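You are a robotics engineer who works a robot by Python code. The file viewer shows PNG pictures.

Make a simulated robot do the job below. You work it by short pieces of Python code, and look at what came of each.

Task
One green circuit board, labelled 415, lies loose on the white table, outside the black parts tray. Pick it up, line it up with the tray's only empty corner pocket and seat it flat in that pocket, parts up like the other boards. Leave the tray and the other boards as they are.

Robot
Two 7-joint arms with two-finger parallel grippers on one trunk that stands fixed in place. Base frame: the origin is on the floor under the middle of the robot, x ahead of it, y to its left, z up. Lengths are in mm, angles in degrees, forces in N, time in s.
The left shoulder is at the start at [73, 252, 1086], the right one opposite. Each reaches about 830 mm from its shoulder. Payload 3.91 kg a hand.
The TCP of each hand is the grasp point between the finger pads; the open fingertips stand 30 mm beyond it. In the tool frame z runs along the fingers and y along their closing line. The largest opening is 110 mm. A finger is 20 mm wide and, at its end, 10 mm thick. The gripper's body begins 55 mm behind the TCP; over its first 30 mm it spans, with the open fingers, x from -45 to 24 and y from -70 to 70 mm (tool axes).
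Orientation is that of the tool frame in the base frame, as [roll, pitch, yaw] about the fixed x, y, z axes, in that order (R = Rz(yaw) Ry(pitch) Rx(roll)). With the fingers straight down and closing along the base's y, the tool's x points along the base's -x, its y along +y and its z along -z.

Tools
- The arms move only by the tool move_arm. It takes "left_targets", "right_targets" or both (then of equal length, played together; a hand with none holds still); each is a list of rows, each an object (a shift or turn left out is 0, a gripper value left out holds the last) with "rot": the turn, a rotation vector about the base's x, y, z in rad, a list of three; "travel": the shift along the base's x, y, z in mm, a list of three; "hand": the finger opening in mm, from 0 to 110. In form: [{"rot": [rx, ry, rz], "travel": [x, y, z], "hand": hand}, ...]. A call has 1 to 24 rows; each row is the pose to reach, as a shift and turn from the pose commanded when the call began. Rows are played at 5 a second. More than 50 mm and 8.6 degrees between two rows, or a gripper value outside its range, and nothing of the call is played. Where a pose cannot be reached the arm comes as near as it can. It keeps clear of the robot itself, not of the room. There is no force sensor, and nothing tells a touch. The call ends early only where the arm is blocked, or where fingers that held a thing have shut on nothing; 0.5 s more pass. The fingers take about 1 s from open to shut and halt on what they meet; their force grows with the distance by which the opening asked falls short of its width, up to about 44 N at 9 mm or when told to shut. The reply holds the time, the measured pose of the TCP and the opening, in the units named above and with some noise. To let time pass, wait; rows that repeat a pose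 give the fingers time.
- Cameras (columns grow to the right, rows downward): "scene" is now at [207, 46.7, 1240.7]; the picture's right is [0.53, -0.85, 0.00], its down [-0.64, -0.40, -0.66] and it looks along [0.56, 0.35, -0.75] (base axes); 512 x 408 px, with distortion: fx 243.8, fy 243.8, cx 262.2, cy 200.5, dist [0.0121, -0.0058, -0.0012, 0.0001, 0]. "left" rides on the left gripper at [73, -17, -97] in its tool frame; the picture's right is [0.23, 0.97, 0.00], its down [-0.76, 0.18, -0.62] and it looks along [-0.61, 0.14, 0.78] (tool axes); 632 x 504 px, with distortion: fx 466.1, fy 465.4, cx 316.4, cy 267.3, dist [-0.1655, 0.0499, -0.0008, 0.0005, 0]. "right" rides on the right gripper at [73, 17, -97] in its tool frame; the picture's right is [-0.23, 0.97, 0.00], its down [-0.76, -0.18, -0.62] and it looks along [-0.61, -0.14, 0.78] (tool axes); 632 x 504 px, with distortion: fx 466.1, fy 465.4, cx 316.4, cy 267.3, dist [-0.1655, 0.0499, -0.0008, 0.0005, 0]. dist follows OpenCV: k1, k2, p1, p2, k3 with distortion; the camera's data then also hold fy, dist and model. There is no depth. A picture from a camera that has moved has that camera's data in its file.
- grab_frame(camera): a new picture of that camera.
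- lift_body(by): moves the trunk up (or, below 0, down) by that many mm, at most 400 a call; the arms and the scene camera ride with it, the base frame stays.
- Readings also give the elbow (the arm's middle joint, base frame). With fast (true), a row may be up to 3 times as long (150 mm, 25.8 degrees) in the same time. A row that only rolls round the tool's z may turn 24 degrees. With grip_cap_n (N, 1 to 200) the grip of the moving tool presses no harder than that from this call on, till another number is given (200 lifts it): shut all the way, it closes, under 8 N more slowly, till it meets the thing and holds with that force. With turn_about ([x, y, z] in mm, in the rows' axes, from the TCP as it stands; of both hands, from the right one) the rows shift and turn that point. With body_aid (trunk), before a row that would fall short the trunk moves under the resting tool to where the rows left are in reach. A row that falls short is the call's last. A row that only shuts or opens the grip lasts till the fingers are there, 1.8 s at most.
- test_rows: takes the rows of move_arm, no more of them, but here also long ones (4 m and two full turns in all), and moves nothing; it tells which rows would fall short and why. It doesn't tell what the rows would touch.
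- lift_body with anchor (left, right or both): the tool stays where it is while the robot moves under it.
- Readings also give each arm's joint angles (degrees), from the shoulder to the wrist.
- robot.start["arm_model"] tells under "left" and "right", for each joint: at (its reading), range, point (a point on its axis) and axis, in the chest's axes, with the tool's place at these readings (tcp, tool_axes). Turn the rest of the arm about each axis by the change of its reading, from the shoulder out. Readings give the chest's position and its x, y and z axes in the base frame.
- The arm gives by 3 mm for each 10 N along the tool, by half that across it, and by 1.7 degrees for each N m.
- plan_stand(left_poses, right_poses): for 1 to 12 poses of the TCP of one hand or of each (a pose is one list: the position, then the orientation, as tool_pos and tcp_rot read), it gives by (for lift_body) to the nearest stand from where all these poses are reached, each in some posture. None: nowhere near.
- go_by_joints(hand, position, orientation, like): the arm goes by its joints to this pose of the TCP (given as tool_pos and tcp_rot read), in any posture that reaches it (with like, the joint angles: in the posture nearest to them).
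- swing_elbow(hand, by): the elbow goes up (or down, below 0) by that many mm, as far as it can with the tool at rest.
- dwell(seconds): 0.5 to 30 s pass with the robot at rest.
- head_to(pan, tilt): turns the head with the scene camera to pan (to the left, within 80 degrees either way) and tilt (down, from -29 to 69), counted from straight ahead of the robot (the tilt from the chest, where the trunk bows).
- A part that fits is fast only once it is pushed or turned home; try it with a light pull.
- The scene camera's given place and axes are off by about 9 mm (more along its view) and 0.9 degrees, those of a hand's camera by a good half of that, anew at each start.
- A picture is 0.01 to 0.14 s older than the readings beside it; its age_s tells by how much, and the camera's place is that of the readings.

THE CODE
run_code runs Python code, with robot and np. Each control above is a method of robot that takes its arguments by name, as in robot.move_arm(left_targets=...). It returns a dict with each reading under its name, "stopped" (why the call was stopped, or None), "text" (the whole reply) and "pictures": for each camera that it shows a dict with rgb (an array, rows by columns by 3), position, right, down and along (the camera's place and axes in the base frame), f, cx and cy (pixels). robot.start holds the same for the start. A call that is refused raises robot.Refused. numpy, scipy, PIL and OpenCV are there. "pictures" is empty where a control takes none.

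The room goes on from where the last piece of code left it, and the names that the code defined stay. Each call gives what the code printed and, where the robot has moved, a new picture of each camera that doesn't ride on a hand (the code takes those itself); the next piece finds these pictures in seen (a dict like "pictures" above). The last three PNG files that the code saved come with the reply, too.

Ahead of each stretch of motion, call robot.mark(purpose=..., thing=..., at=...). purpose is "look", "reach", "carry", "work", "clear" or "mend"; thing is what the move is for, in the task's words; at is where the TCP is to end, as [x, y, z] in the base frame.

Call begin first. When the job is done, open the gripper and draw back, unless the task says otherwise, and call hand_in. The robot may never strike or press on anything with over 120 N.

Request:
begin()

```text
The code runs in /workdir/runs/start0.
t: 0.0
left_tool_pos: [295.4, 375.1, 1171.1]
left_tcp_rot: [-180.0, -0.1, -180.0]
left_finger_gap: 110.0
left_joint angles: [42.7, 115.6, 28.4, 119.7, -45.5, 108.2, -138.7]
left_elbow: [65.2, 546.9, 1248.7]
right_tool_pos: [431.6, 12.5, 1150.9]
right_tcp_rot: [180.0, 0.1, -180.0]
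right_finger_gap: 110.2
right_joint angles: [139.0, 5.8, -67.1, 84.8, -72.5, 115.2, -93.4]
right_elbow: [388.4, -257.4, 1202.0]
trunk travel left (down, up): [-350.0, 165.0]
chest position: [56.2, 0.3, 1094.8]
chest axes: [[0.8593, -0.0002, -0.5114], [0.0002, 1.0, 0.0], [0.5114, -0.0001, 0.8593]]
head pan, tilt: [32.0, 48.9]
at 0 s; pictures: scene
```

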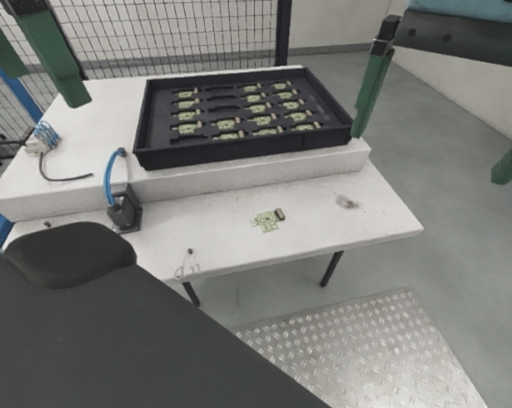

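```python
from PIL import Image
import cv2
print(robot.start.keys())
def grab(c):
    r=robot.grab_frame(camera=c); return r['pictures'][c]
P={}
for c in ['scene','left','right']:
    p=grab(c);P[c]=p
    print(c,{k:v for k,v in p.items() if k!='rgb'})
    im=Image.fromarray(p['rgb'].astype('uint8')); s=3 if c=='scene' else 2
    im.resize((im.width*s,im.height*s),Image.BICUBIC).save(c+'.png')
print(robot.start['arm_model'])
```

```text
dict_keys(['stopped', 'text', 't', 'left_tool_pos', 'left_tcp_rot', 'left_finger_gap', 'left_joint angles', 'left_elbow', 'right_tool_pos', 'right_tcp_rot', 'right_finger_gap', 'right_joint angles', 'right_elbow', 'trunk travel left (down, up)', 'chest position', 'chest axes', 'head pan, tilt', 'pictures', 'arm_model'])
scene {'position': array([ 207. ,   46.7, 1240.7]), 'right': array([ 0.529 , -0.8486,  0.    ]), 'down': array([-0.6394, -0.3986, -0.6574]), 'along': array([ 0.5579,  0.3478, -0.7535]), 'f': 243.8, 'cx': 262.2, 'cy': 200.5, 'fy': 243.8, 'dist': array([ 0.0121, -0.0058, -0.0012,  0.0001,  0.    ]), 'model': 'radial', 'age_s': 0.025}
left {'position': array([ 222.2,  355.8, 1268.5]), 'right': array([-2.271e-01,  9.739e-01, -8.000e-04]), 'down': array([0.7613, 0.178 , 0.6235]), 'along': array([ 0.6074,  0.141 , -0.7818]), 'f': 466.1, 'cx': 316.4, 'cy': 267.3, 'fy': 465.4, 'dist': array([-0.1655,  0.0499, -0.0008,  0.0005,  0.    ]), 'model': 'radial', 'age_s': 0.028}
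right {'position': array([ 358.7,   30.9, 1247.2]), 'right': array([2.289e-01, 9.735e-01, 9.000e-04]), 'down': array([ 0.7595, -0.1792,  0.6254]), 'along': array([ 0.609 , -0.1425, -0.7803]), 'f': 466.1, 'cx': 316.4, 'cy': 267.3, 'fy': 465.4, 'dist': array([-0.1655,  0.0499, -0.0008,  0.0005,  0.    ]), 'model': 'radial', 'age_s': 0.042}
{'left': {'at': [42.73, 115.61, 28.4, 119.74, -45.48, 108.21, -138.74], 'range': [[-66.0, 170.0], [-23.0, 147.0], [-147.0, 147.0], [2.0, 144.0], [-164.0, 164.0], [-115.0, 115.0], [-172.0, 172.0]], 'point': [[20.0, 182.0, 0.0], [20.0, 252.0, 0.0], [-9.3, 342.0, 31.7], [-67.0, 545.9, 133.0], [-24.7, 504.8, 217.2], [70.1, 374.1, 349.7], [98.2, 374.1, 302.5]], 'axis': [[0.0, -1.0, 0.0], [0.7345, 0.0, 0.6786], [0.2933, -0.9017, -0.3175], [0.8876, 0.3802, -0.2598], [-0.4538, 0.6259, -0.6343], [0.5663, 0.7521, 0.337], [-0.5118, 0.0004, 0.8591]], 'slides': [False, False, False, False, False, False, False], 'tcp': [167.3, 374.0, 186.5], 'tool_axes': [[-0.8591, -0.0006, -0.5118], [-0.0003, 1.0, -0.0006], [0.5118, -0.0004, -0.8591]]}, 'right': {'at': [138.96, 5.82, -67.11, 84.77, -72.48, 115.16, -93.37], 'range': [[-66.0, 170.0], [-23.0, 147.0], [-147.0, 147.0], [2.0, 144.0], [-164.0, 164.0], [-115.0, 115.0], [-172.0, 172.0]], 'point': [[20.0, -182.0, 0.0], [20.0, -252.0, 0.0], [85.2, -262.1, 74.9], [230.4, -258.2, 259.5], [233.7, -175.0, 319.6], [197.9, 13.8, 401.7], [226.0, 13.8, 354.5]], 'axis': [[0.0, -1.0, 0.0], [0.7542, 0.0, -0.6566], [0.6532, -0.1014, 0.7503], [-0.7207, -0.387, 0.5752], [-0.1716, 0.9034, 0.393], [-0.8575, 0.0595, -0.511], [0.5119, 0.0003, -0.859]], 'slides': [False, False, False, False, False, False, False], 'tcp': [295.2, 13.8, 238.5], 'tool_axes': [[-0.859, 0.0006, -0.5119], [0.0004, 1.0, 0.0005], [0.5119, 0.0003, -0.859]]}}
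at 0 s; pictures: scene.png, left.png, right.png
```

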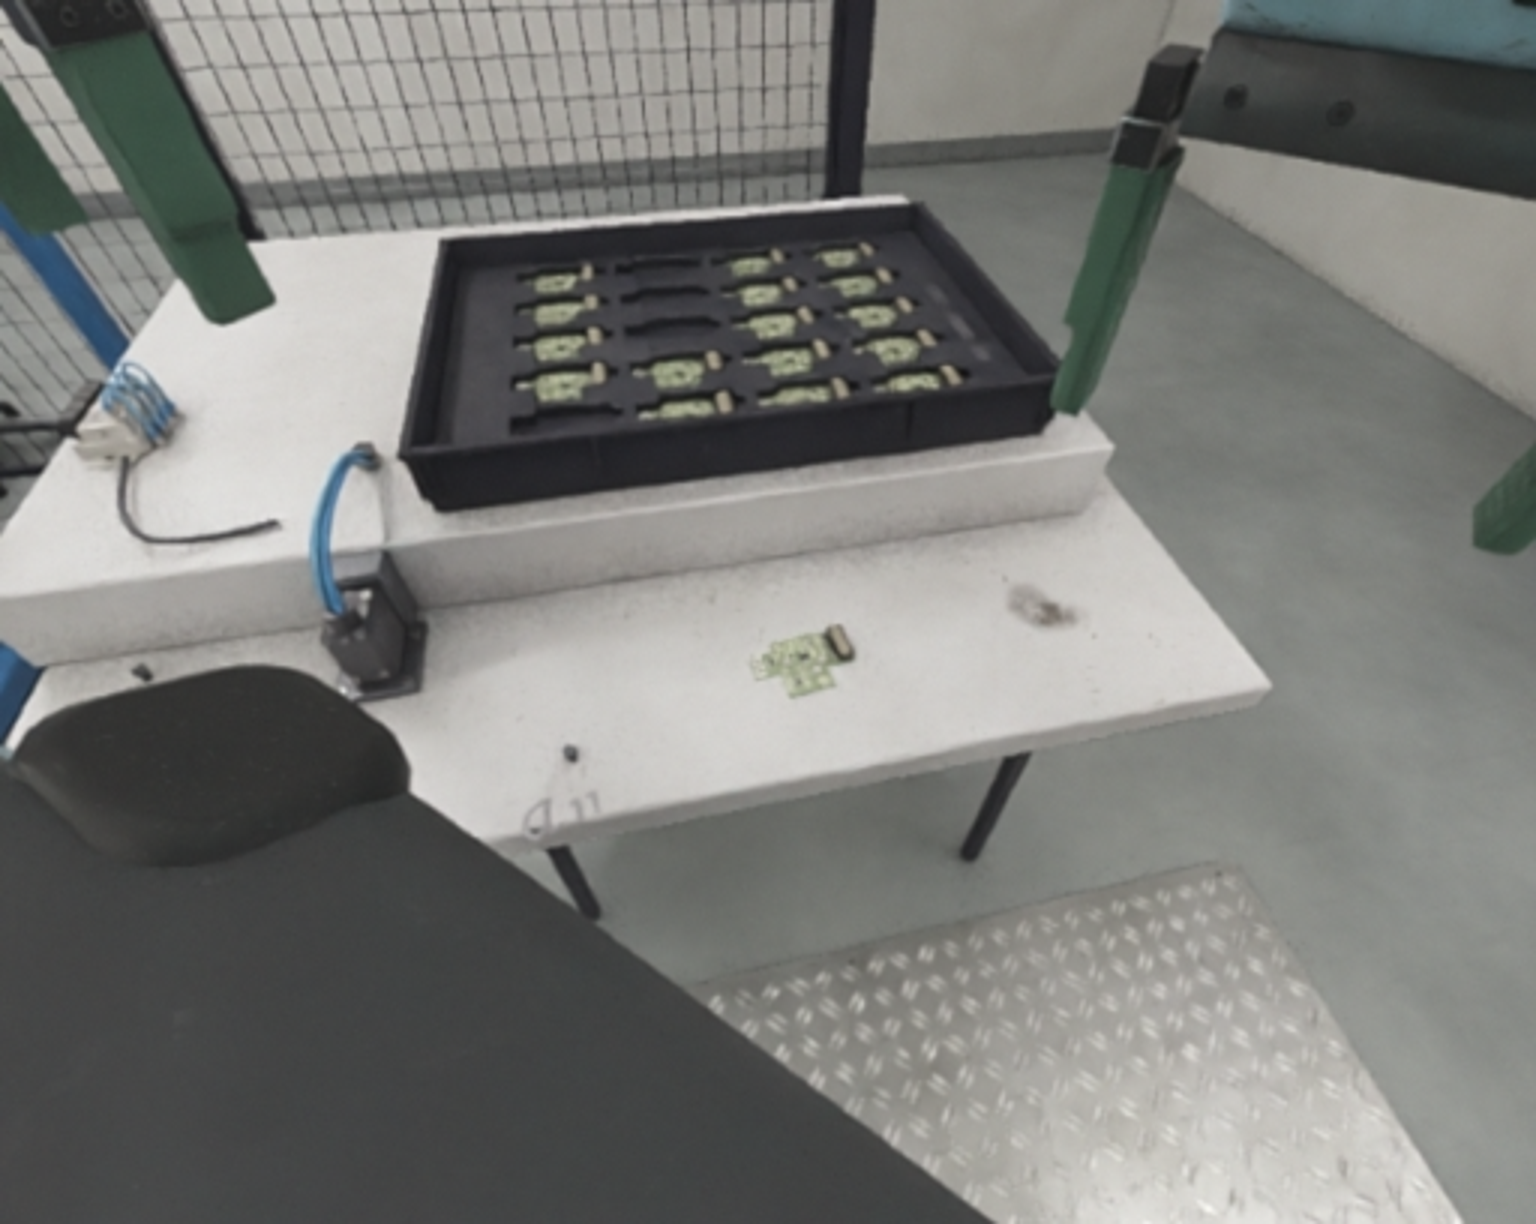

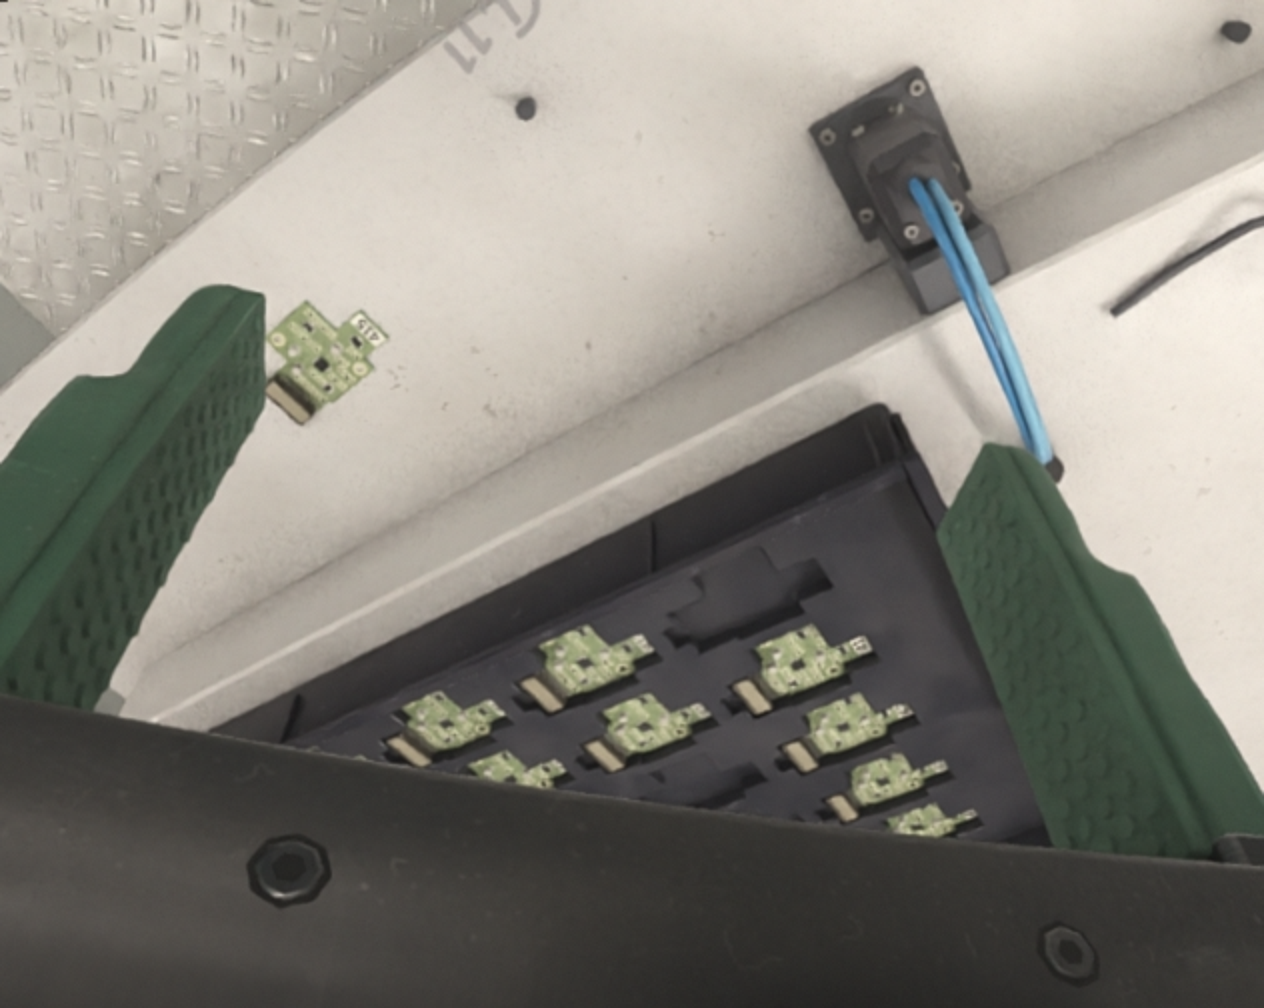

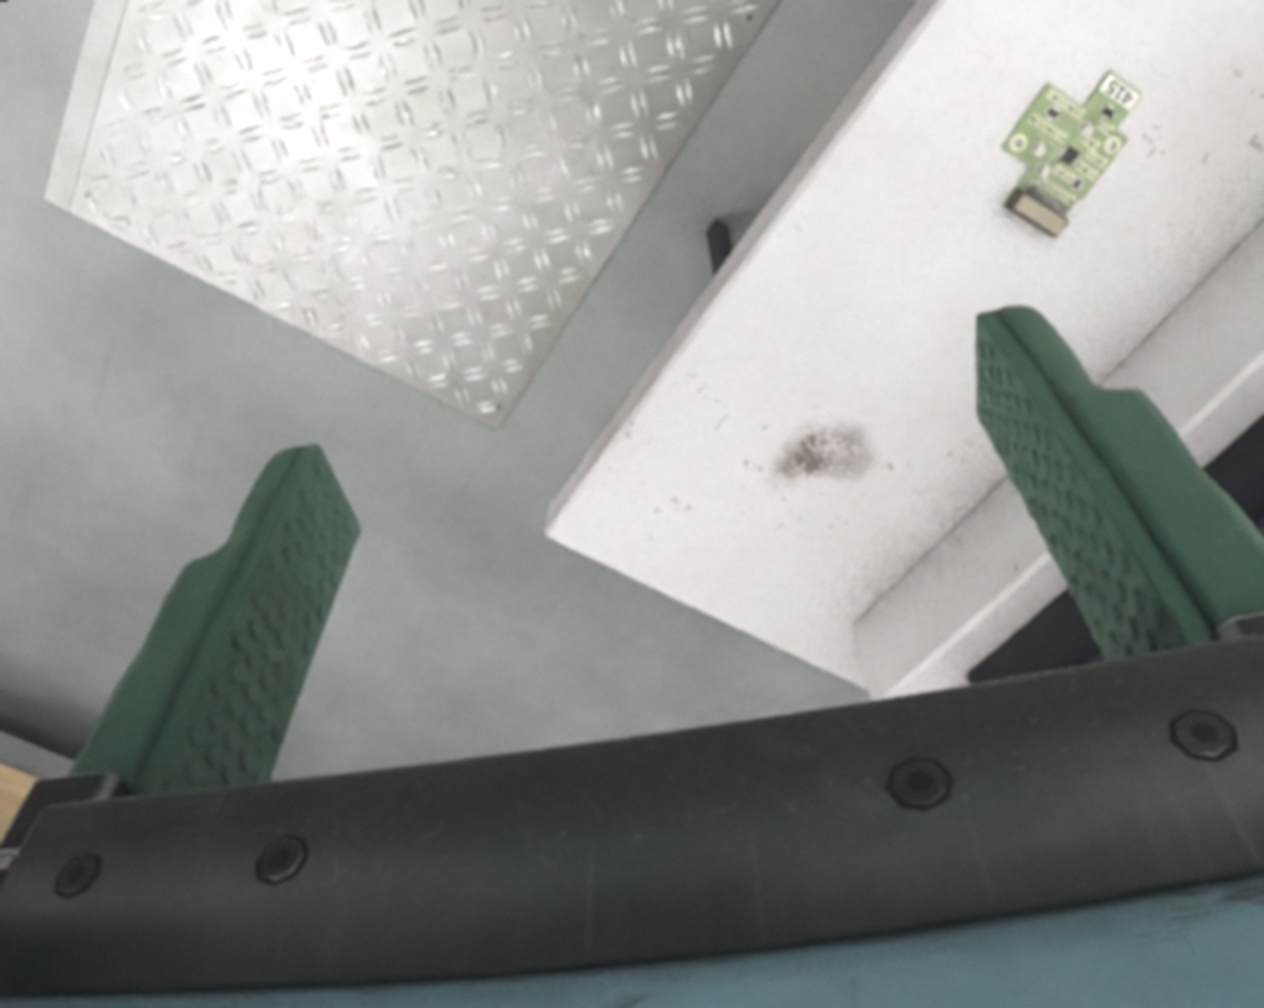

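```python
def grabavg(c,n=6):
    ps=[grab(c) for i in range(n)]
    p=dict(ps[-1]); p['rgb']=np.mean([q['rgb'].astype(float) for q in ps],0)
    for k in ['position','right','down','along']: p[k]=np.mean([q[k] for q in ps],0)
    return p
def K(p): return np.array([[p['f'],0,p['cx']],[0,p['fy'],p['cy']],[0,0,1.]])
def Rm(p):
    R=np.array([p['right'],p['down'],p['along']]).T
    u,s,vt=np.linalg.svd(R); return u@vt
def ray(p,uv):
    n=cv2.undistortPointsIter(np.array([[uv]],float),K(p),np.array(p['dist'],float),None,None,(3,100,1e-10))[0,0]
    d=Rm(p)@np.array([n[0],n[1],1]); return d/np.linalg.norm(d)
def proj(p,X):
    X=np.atleast_2d(np.array(X,float)); Xc=(X-p['position'])@Rm(p)
    return cv2.projectPoints(Xc,np.zeros(3),np.zeros(3),K(p),np.array(p['dist'],float))[0][:,0]
def onz(p,uv,z):
    d=ray(p,uv); return p['position']+d*(z-p['position'][2])/d[2]
def tri(obs):
    A=np.zeros((3,3));b=np.zeros(3)
    for p,uv in obs:
        d=ray(p,uv);M=np.eye(3)-np.outer(d,d);A+=M;b+=M@p['position']
    X=np.linalg.solve(A,b)
    return X,[np.round(proj(p,X)[0]-uv,1) for p,uv in obs]
from PIL import ImageDraw
def crop(p,x0,y0,x1,y1,s,name,gamma=1,step=10,pts=None):
    a=np.clip(p['rgb'][y0:y1,x0:x1]/255.,0,1)**gamma*255
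    im=Image.fromarray(a.astype('uint8')).resize(((x1-x0)*s,(y1-y0)*s),Image.BICUBIC)
    d=ImageDraw.Draw(im)
    for x in range((x0//step+1)*step,x1,step):
        X=(x-x0+.5)*s; d.line([X,0,X,8],fill='red'); d.text((X+2,8),str(x),fill='red')
    for y in range((y0//step+1)*step,y1,step):
        Y=(y-y0+.5)*s; d.line([0,Y,8,Y],fill='red'); d.text((10,Y-5),str(y),fill='red')
    if pts is not None:
        for u,v in pts:
            X=(u-x0+.5)*s;Y=(v-y0+.5)*s; d.ellipse([X-2,Y-2,X+2,Y+2],outline='magenta')
    im.save(name)
P0={c:grabavg(c) for c in ['scene','left','right']}
crop(P0['left'],120,135,210,225,11,'a.png')
crop(P0['right'],490,25,590,125,10,'b.png')
crop(P0['left'],240,240,460,400,6,'c.png',gamma=.6)
```

```text
at 0 s; pictures: a.png, b.png, c.png
```

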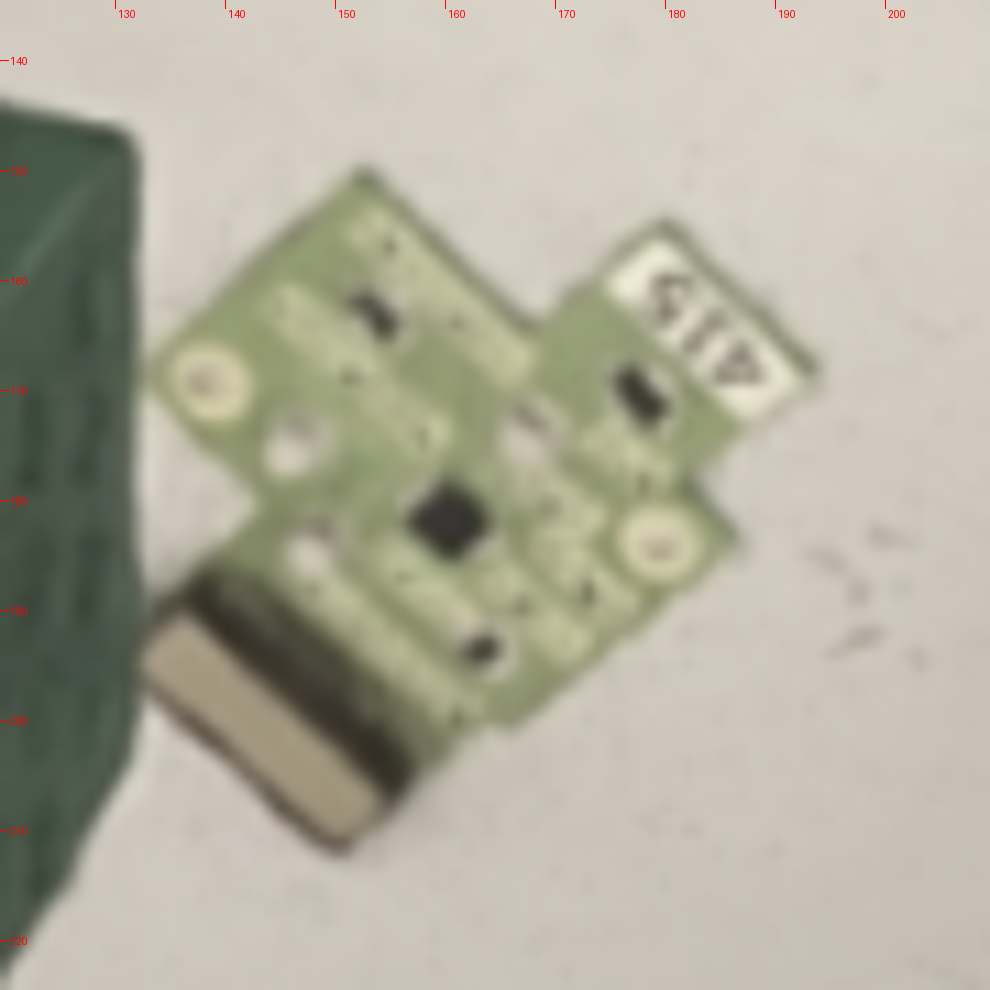

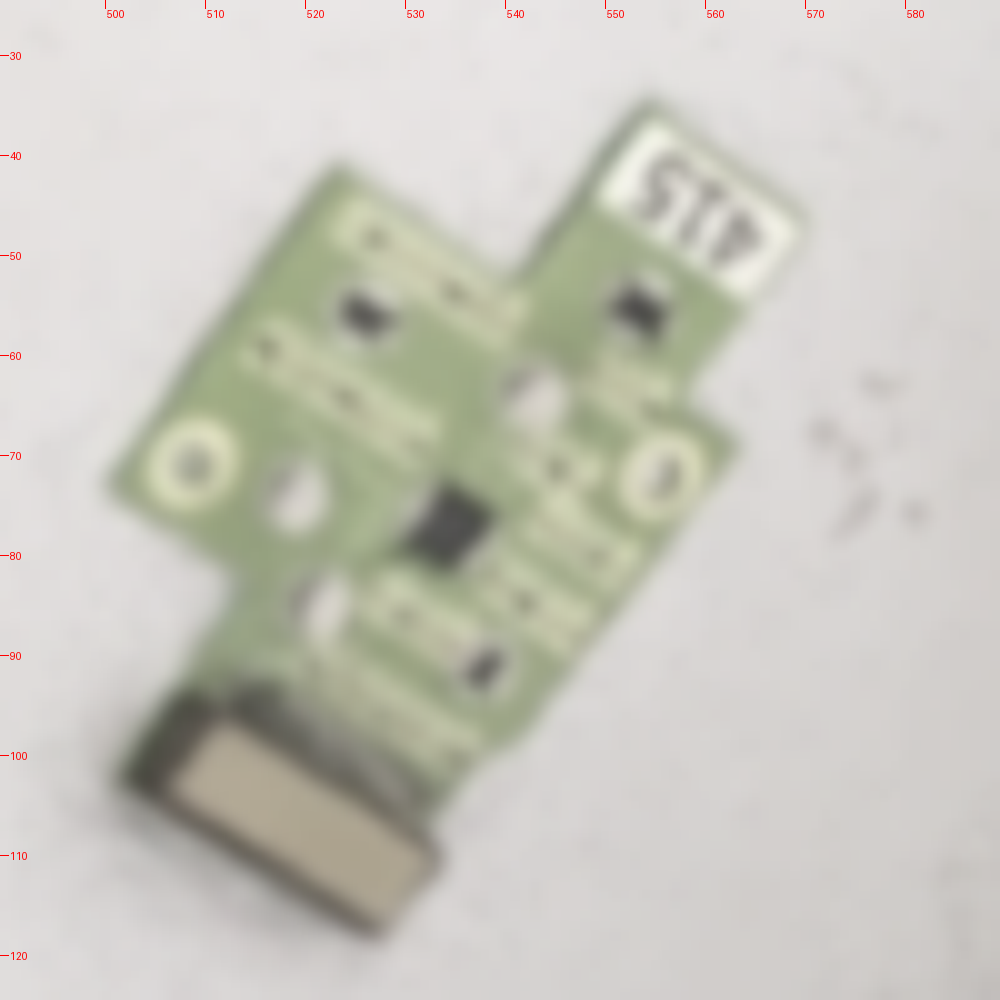

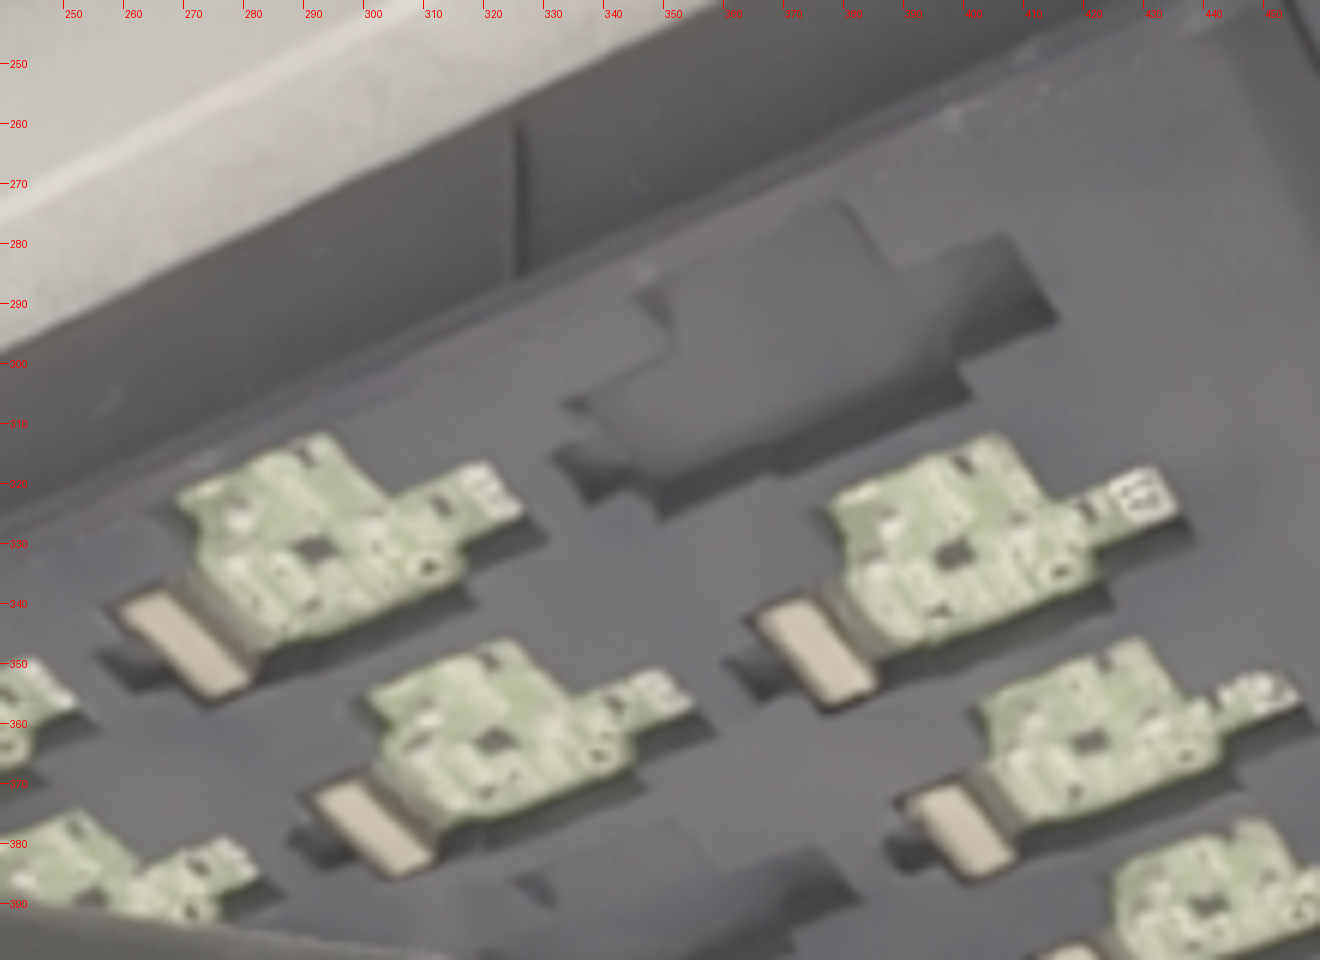

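```python
L=P0['left'];Rr=P0['right'];S=P0['scene']
def cl(x,y): return (120+x/11-.5,135+y/11-.5)
def cr(x,y): return (490+x/10-.5,25+y/10-.5)
pts={'chip':((448,520),(447,527)),'ring1':((208,381),(193,466)),'ring2':((660,546),(662,477)),'c1':((365,163),(338,157)),'c2':((143,375),(102,487)),
'tab1':((667,214),(650,95)),'tab2':((825,372),(812,215)),'c3':((745,540),(745,443)),'ic1':((641,396),(640,311)),'ic2':((375,316),(365,317)),'ic3':((482,650),(485,668)),
'conA':((183,612),(222,712)),'conB':((385,803),(440,858)),'conC':((338,846),(385,926)),'conD':((136,665),(168,785))}
B0={}
for k,(a,b) in pts.items():
    X,e=tri([(L,cl(*a)),(Rr,cr(*b))]);B0[k]=X;print(k,X.round(1),e)
crop(S,240,195,300,245,16,'a.png')
crop(S,125,60,365,180,6,'b.png',gamma=.6)
```

```text
chip [538.7 226.3 752.2] [array([0.5, 3.7]), array([-1.9, -3.9])]
ring1 [526.5 198.1 752.6] [array([0.7, 4. ]), array([-2.1, -4.3])]
ring2 [537.9 250.8 750.8] [array([0.5, 3.7]), array([-1.9, -4. ])]
c1 [497.2 214.9 750.1] [array([0.7, 4.4]), array([-2.3, -4.7])]
c2 [528.6 189.5 749.4] [array([0.6, 3.6]), array([-1.9, -3.8])]
tab1 [497.  248.8 748.9] [array([0.7, 4.3]), array([-2.2, -4.6])]
tab2 [513.2 267.6 747.8] [array([0.5, 3.9]), array([-2. , -4.2])]
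c3 [535.9 260.4 749.7] [array([0.5, 3.9]), array([-2. , -4.2])]
ic1 [519.1 247.6 750.9] [array([0.6, 4. ]), array([-2.1, -4.3])]
ic2 [514.3 217.1 752.3] [array([0.6, 3.9]), array([-2.1, -4.2])]
ic3 [555.4 230.9 752.2] [array([0.5, 3.6]), array([-1.9, -3.8])]
conA [551.4 198.1 761.7] [array([0.5, 3.5]), array([-1.9, -3.7])]
conB [572.4 222.4 761.9] [array([0.5, 3.5]), array([-1.8, -3.7])]
conC [579.8 216.6 761.3] [array([0.4, 3.2]), array([-1.7, -3.4])]
conD [559.2 192.3 761.5] [array([0.5, 3. ]), array([-1.6, -3.2])]
at 0 s; pictures: a.png, b.png
```

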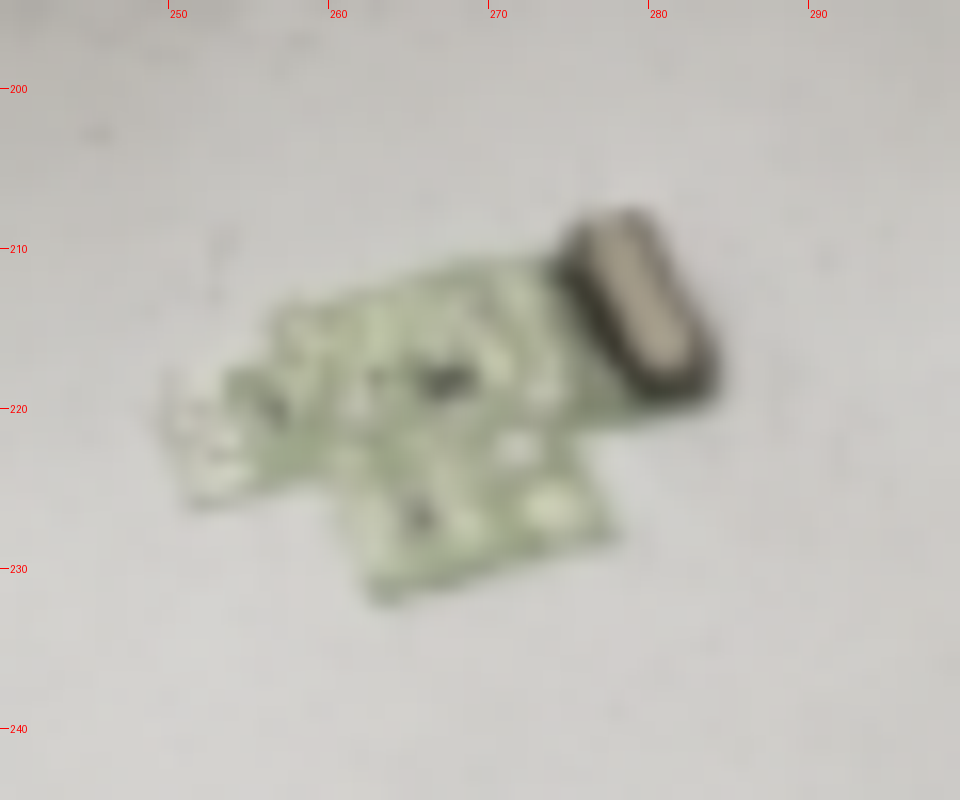

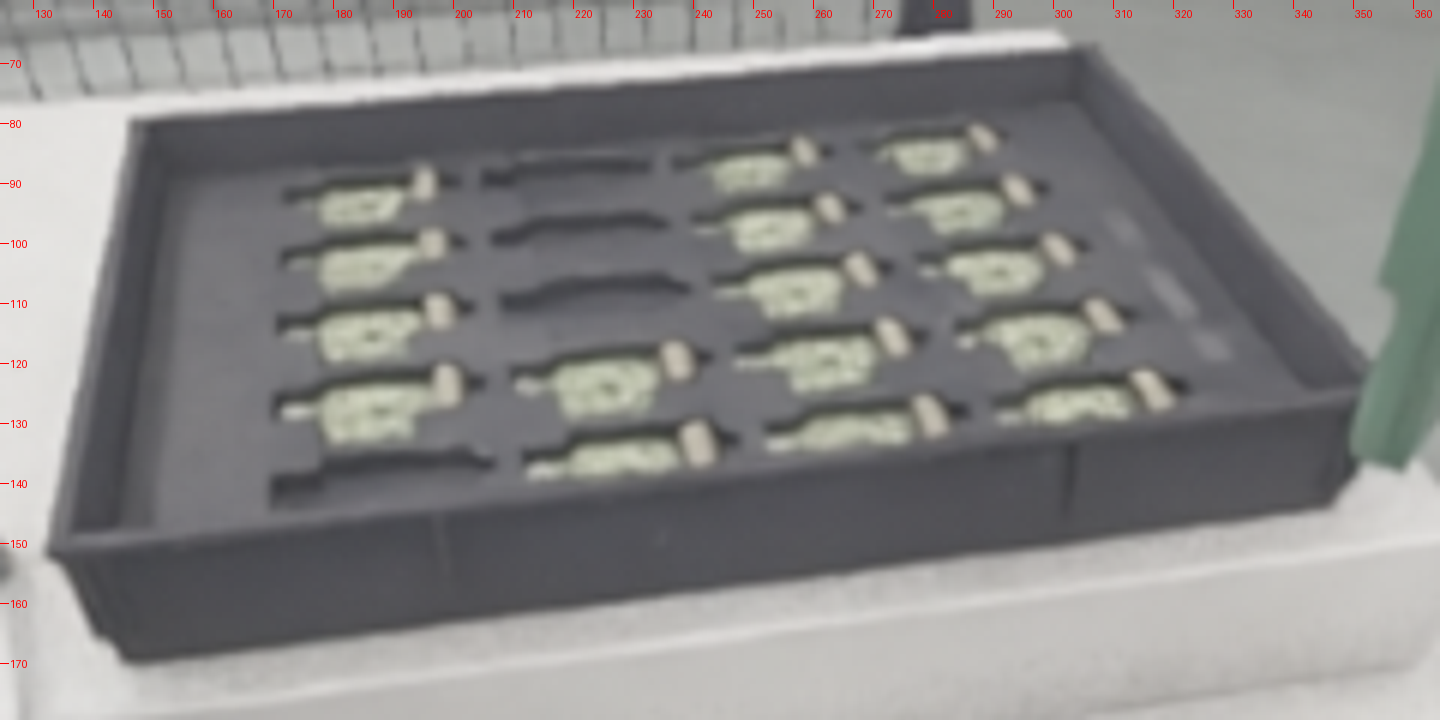

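```python
def c2(x,y): return (240+x/6-.5,240+y/6-.5)
def cs(x,y): return (125+x/6-.5,60+y/6-.5)
def cs2(x,y): return (240+x/16-.5,195+y/16-.5)
tp={'chip10':((955,556),(375,411)),'chip11':((495,740),(607,388)),'con01':((187,645),(698,443)),'con10':((817,652),(447,384)),'con11':((374,828),(677,360)),'con20':((962,832),(438,310)),'pockTabFar':((1058,320),(272,478))}
for k,(a,b) in tp.items():
    X,e=tri([(L,c2(*a)),(S,cs(*b))]);print(k,X.round(1),e)
print(tri([(L,(884/2,403/2)),(S,cs(48,550))]))
print(tri([(L,cl(448,520)),(S,cs2(447,381))]),tri([(Rr,cr(447,527)),(S,cs2(447,381))]))
def ortho(p,cx,cy,z,w,h,s,name,ang=0,gamma=1,step=10,polys=None):
    # picture: right = +u (direction ang), up = +v ; seen from above
    a=np.radians(ang);eu=np.array([np.cos(a),np.sin(a),0]);ev=np.array([-np.sin(a),np.cos(a),0])
    W,H=int(w*s),int(h*s)
    U,V=np.meshgrid((np.arange(W)-W/2)/s,-(np.arange(H)-H/2)/s)
    X=np.array([cx,cy,z])+U[...,None]*eu+V[...,None]*ev
    Xc=(X-p['position'])@Rm(p);x=Xc[...,0]/Xc[...,2];y=Xc[...,1]/Xc[...,2];r2=x*x+y*y;k1,k2,p1,p2,k3=p['dist']
    f=1+k1*r2+k2*r2*r2
    u=(x*f+2*p1*x*y+p2*(r2+2*x*x))*p['f']+p['cx'];v=(y*f+p1*(r2+2*y*y)+2*p2*x*y)*p['fy']+p['cy']
    img=cv2.remap(p['rgb'].astype('float32'),u.astype('float32'),v.astype('float32'),cv2.INTER_CUBIC)
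    if name:
        im=Image.fromarray((np.clip(img/255,0,1)**gamma*255).astype('uint8'));d=ImageDraw.Draw(im)
        for t in range(-int(w/2//step)*step,int(w/2)+1,step):
            d.line([W/2+t*s,0,W/2+t*s,8],fill='red');d.text((W/2+t*s+2,8),str(t),fill='red')
        for t in range(-int(h/2//step)*step,int(h/2)+1,step):
            d.line([0,H/2-t*s,8,H/2-t*s],fill='red');d.text((10,H/2-t*s-5),str(t),fill='red')
        for pl in polys or []:
            q=[(W/2+a_*s,H/2-b_*s) for a_,b_ in pl];d.line(q+q[:1],fill='magenta')
        im.save(name)
    return img
ortho(L,538,226,750,130,100,8,'a.png',ang=-39)
ortho(L,620,470,830,300,240,4,'b.png',ang=-50,gamma=.6,step=20)
```

```text
chip10 [622.9 559.5 849.4] [array([ 0.8, -3.3]), array([ 0.6, -1.4])]
chip11 [697.1 475.4 853.1] [array([ 1. , -4.7]), array([ 0.8, -2.1])]
con01 [669.8 401.  863.4] [array([ 1.1, -4.9]), array([ 0.9, -2.2])]
con10 [650.2 536.1 857.6] [array([ 0.8, -3.4]), array([ 0.6, -1.5])]
con11 [725.9 453.5 860.4] [array([ 0.9, -4.5]), array([ 0.8, -2.1])]
con20 [703.5 589.5 856.3] [array([ 0.7, -3.9]), array([ 0.6, -1.8])]
pockTabFar [552.9 555.8 852.3] [array([ 0.6, -2.4]), array([ 0.5, -1. ])]
(array([413.96466038, 514.54772945, 906.78956153]), [array([-4.1,  9.9]), array([-3.1,  3.4])])
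(array([525.40887025, 227.79171532, 758.80935534]), [array([ 0.7, -2.8]), array([ 0.7, -1.2])]) (array([567.43470398, 254.05191401, 687.88908965]), [array([-0.1, -0. ]), array([-0., -0.])])
at 0 s; pictures: a.png, b.png
```

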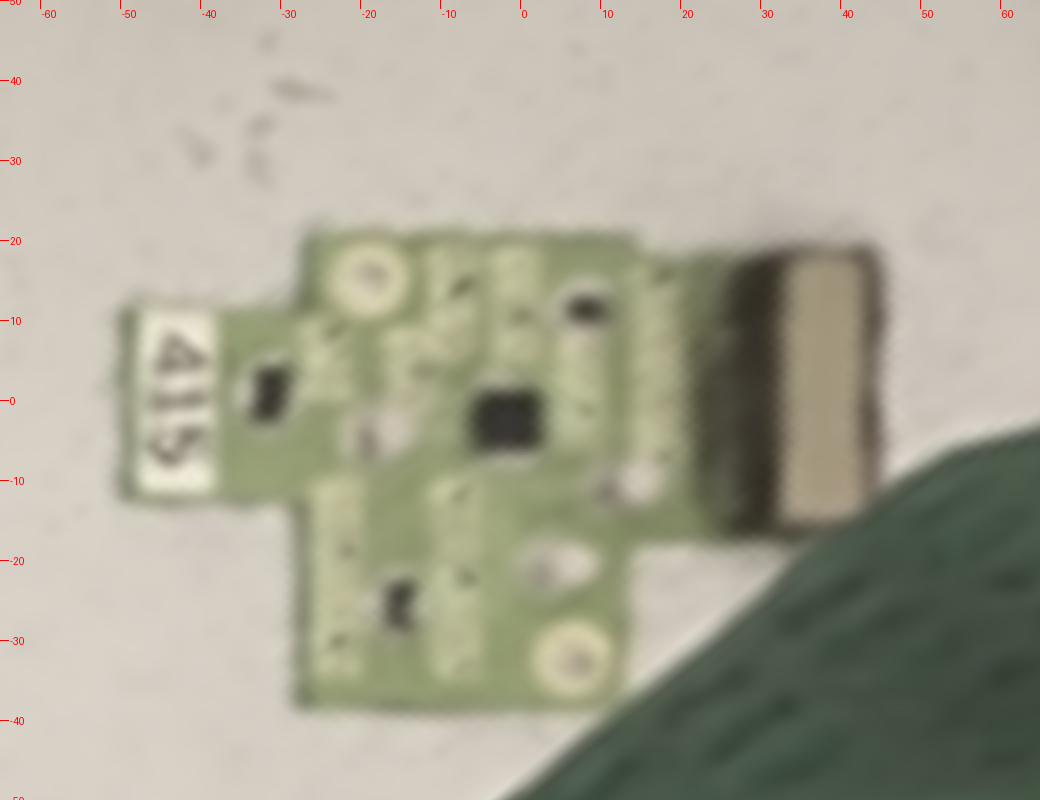

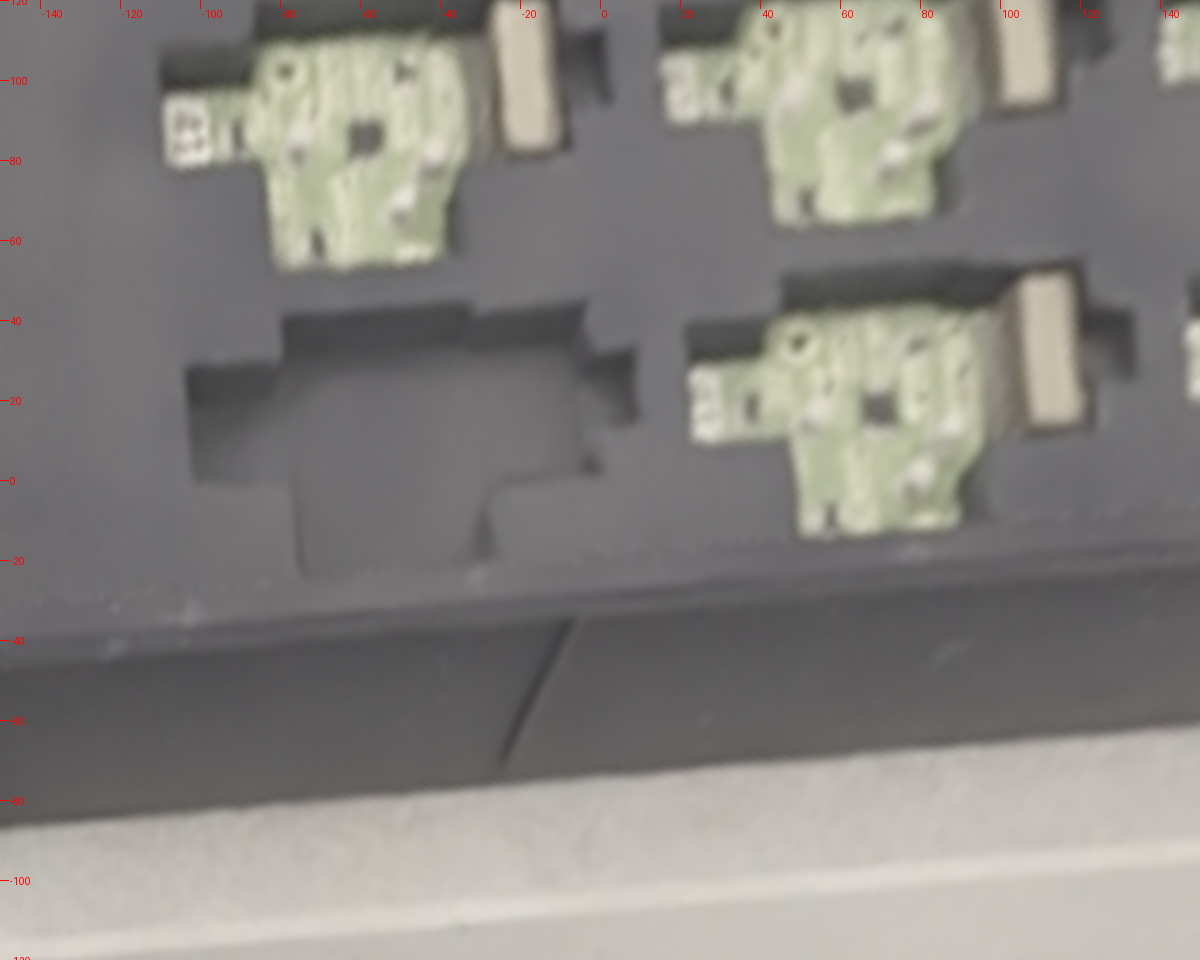

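```python
L=grabavg('left',24);P0['left']=L
def stretch(name,lo,hi):
    a=np.array(Image.open(name)).astype(float)
    Image.fromarray(np.clip((a-lo)/(hi-lo)*255,0,255).astype('uint8')).save(name)
c=onz(L,c2(800,360),853);print(c)
ortho(L,c[0],c[1],853,140,100,9,'a.png',ang=-46);stretch('a.png',15,95)
c=onz(L,c2(316,549),853);print(c)
ortho(L,c[0],c[1],853,140,100,9,'b.png',ang=-46,gamma=.5);stretch('b.png',60,255)
crop(L,0,120,632,440,2,'c.png',gamma=.7,step=20)
```

```text
[578.08593021 508.60361937 853.        ]
[654.26261364 424.21377636 853.        ]
at 0 s; pictures: a.png, b.png, c.png
```

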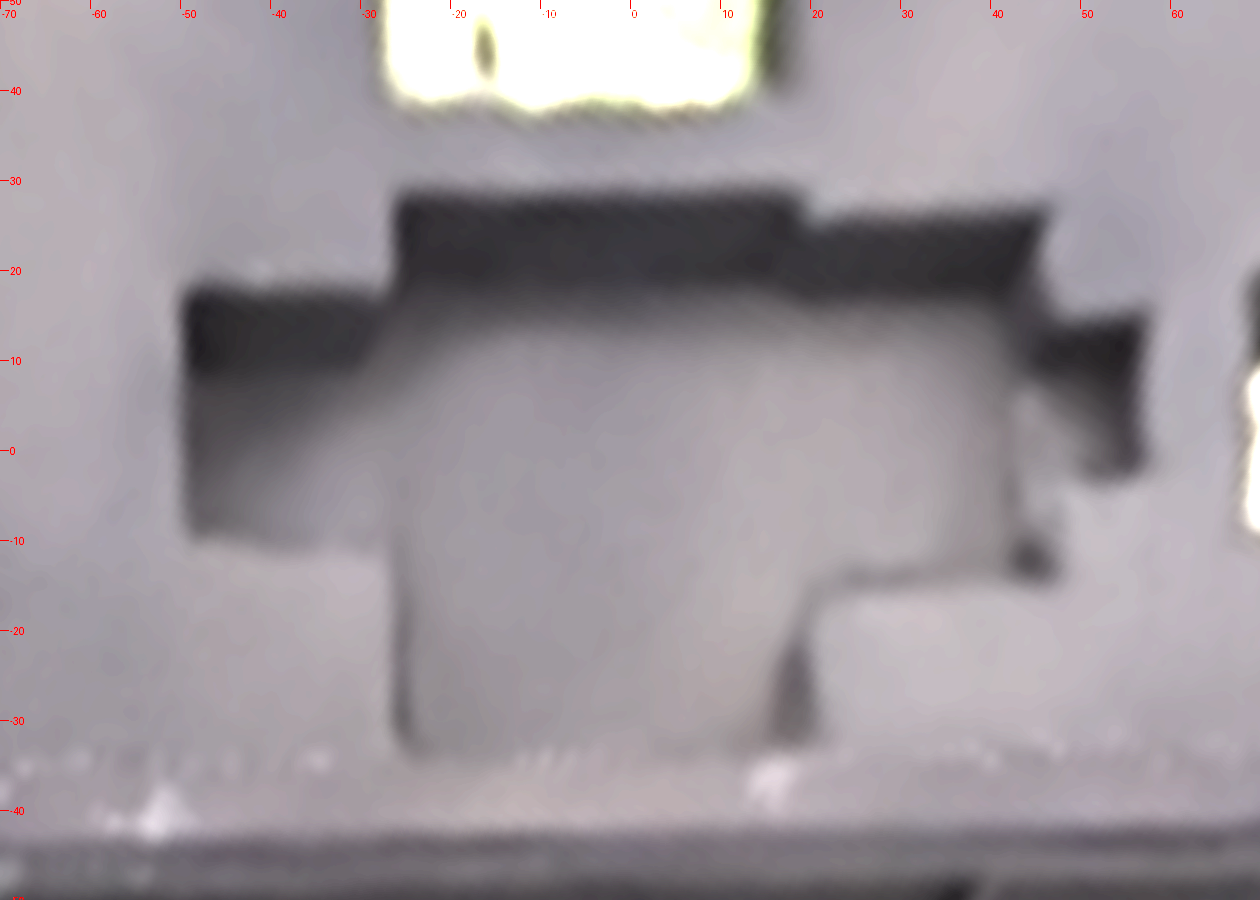

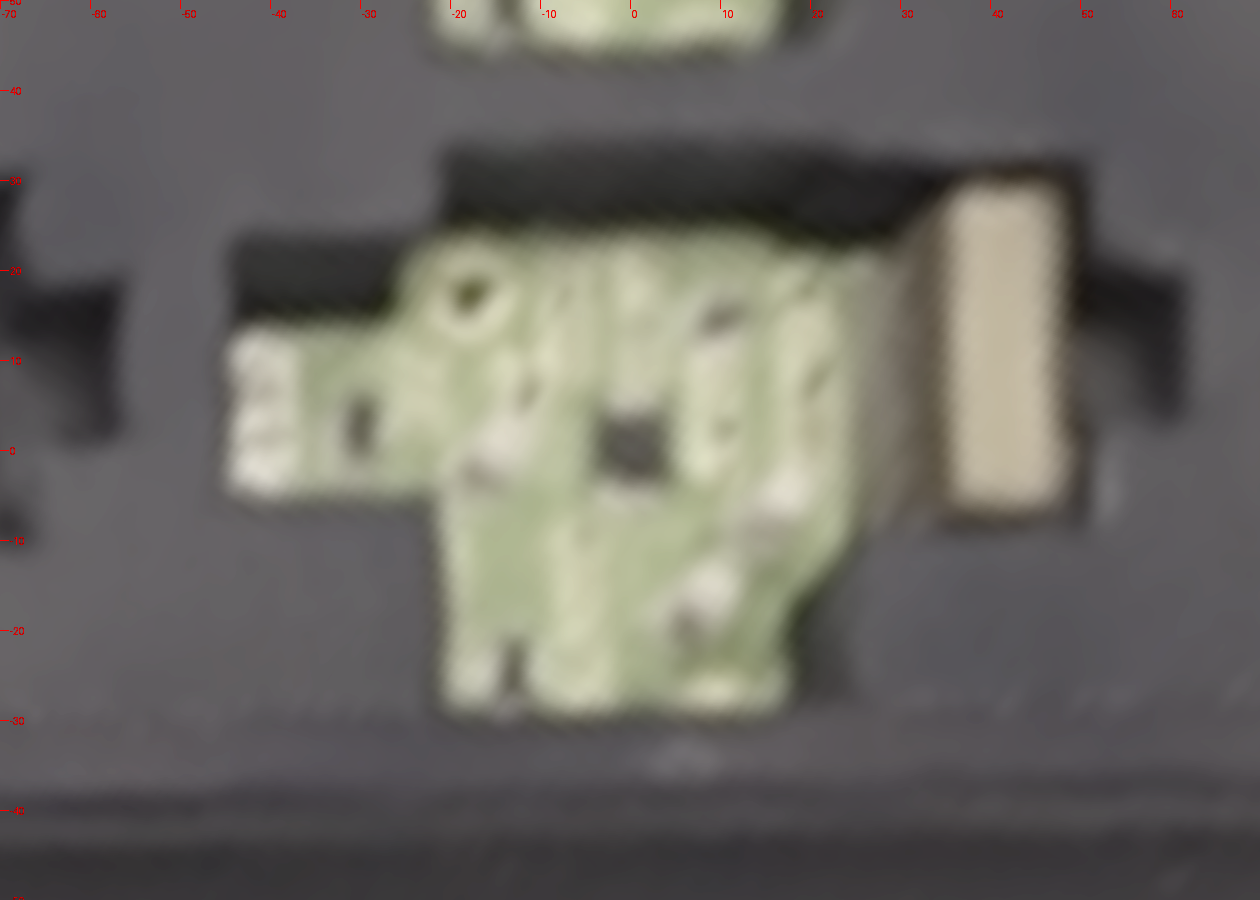

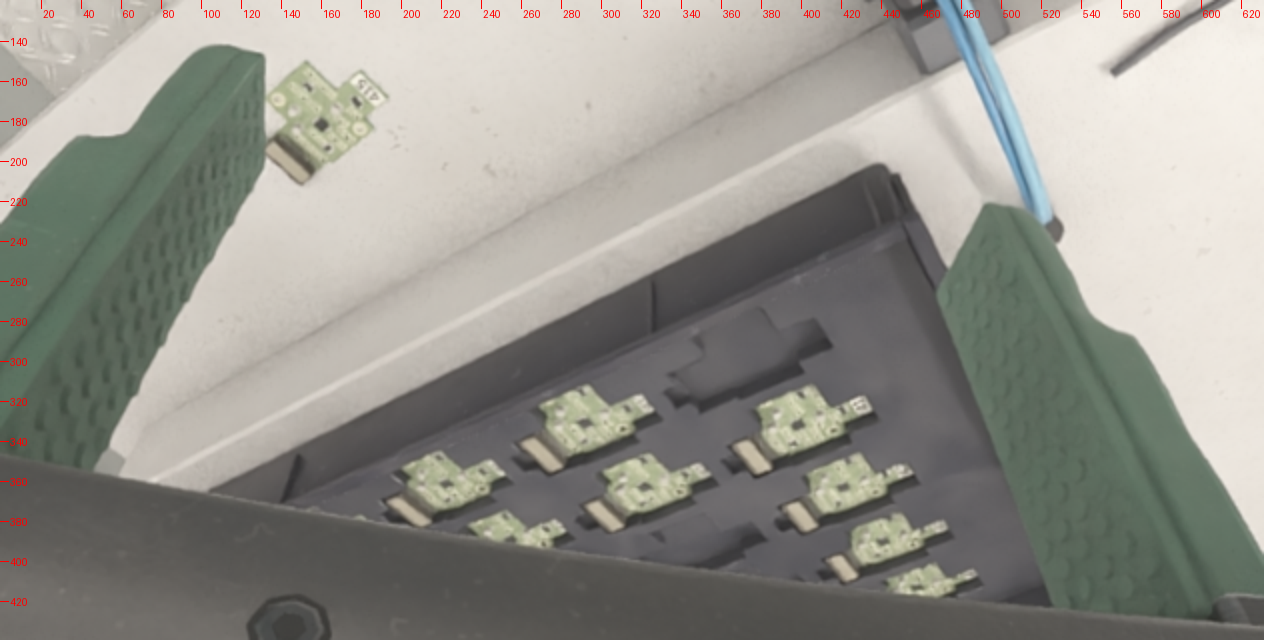

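```python
from scipy.spatial.transform import Rotation as Rot
r=robot.grab_frame(camera='left');print(r.keys());print(r['text'])
def toolR(rot): return Rot.from_euler('xyz',rot,degrees=True).as_matrix()
T0=np.array(robot.start['left_tool_pos']);R0=toolR(robot.start['left_tcp_rot'])
print(R0.T@(L['position']-T0), R0.T@Rm(L))
def intool(p,T,R):
    q=dict(p);q['position']=R.T@(p['position']-T)
    for k in ['right','down','along']:q[k]=R.T@p[k]
    return q
Lt=intool(L,T0,R0)
def ony(p,uv,y):
    d=ray(p,uv); return p['position']+d*(y-p['position'][1])/d[1]
for uv in [(492.5,221.5),(469,266),(528,423),(580,427)]: print(uv,ony(Lt,uv,55).round(1),onz(Lt,uv,30).round(1))
for uv in [(132,147),(132,202),(48,353)]: print(uv,ony(Lt,uv,-55).round(1),onz(Lt,uv,30).round(1))
crop(L,450,200,600,350,7,'a.png',gamma=.6)
crop(L,10,130,160,280,7,'b.png',gamma=.6)
crop(S,335,20,415,150,8,'c.png',gamma=.6)
```

```text
dict_keys(['stopped', 'text', 'taken', 'pictures'])
taken
[ 73.36988349 -19.3        -97.27209361] [[ 0.22707971 -0.76018321 -0.60873335]
 [ 0.97387546  0.17801202  0.14099048]
 [ 0.00118326 -0.62484655  0.78074669]]
(492.5, 221.5) [ 7.4 55.  28.1] [ 6.4 56.1 30. ]
(469, 266) [-11.5  55.   27.8] [-13.   56.3  30. ]
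(528, 423) [-11.8  55.  -35.1] [-101.2  132.9   30. ]
(580, 427) [  3.5  55.  -46.1] [-100.5  165.6   30. ]
(132, 147) [ 15.4 -55.   13. ] [  6.5 -60.5  30. ]
(132, 202) [ -1.6 -55.   13. ] [-13.1 -60.5  30. ]
(48, 353) [ -2.6 -55.  -41.6] [-100.4 -100.9   30. ]
at 0 s; pictures: a.png, b.png, c.png
```

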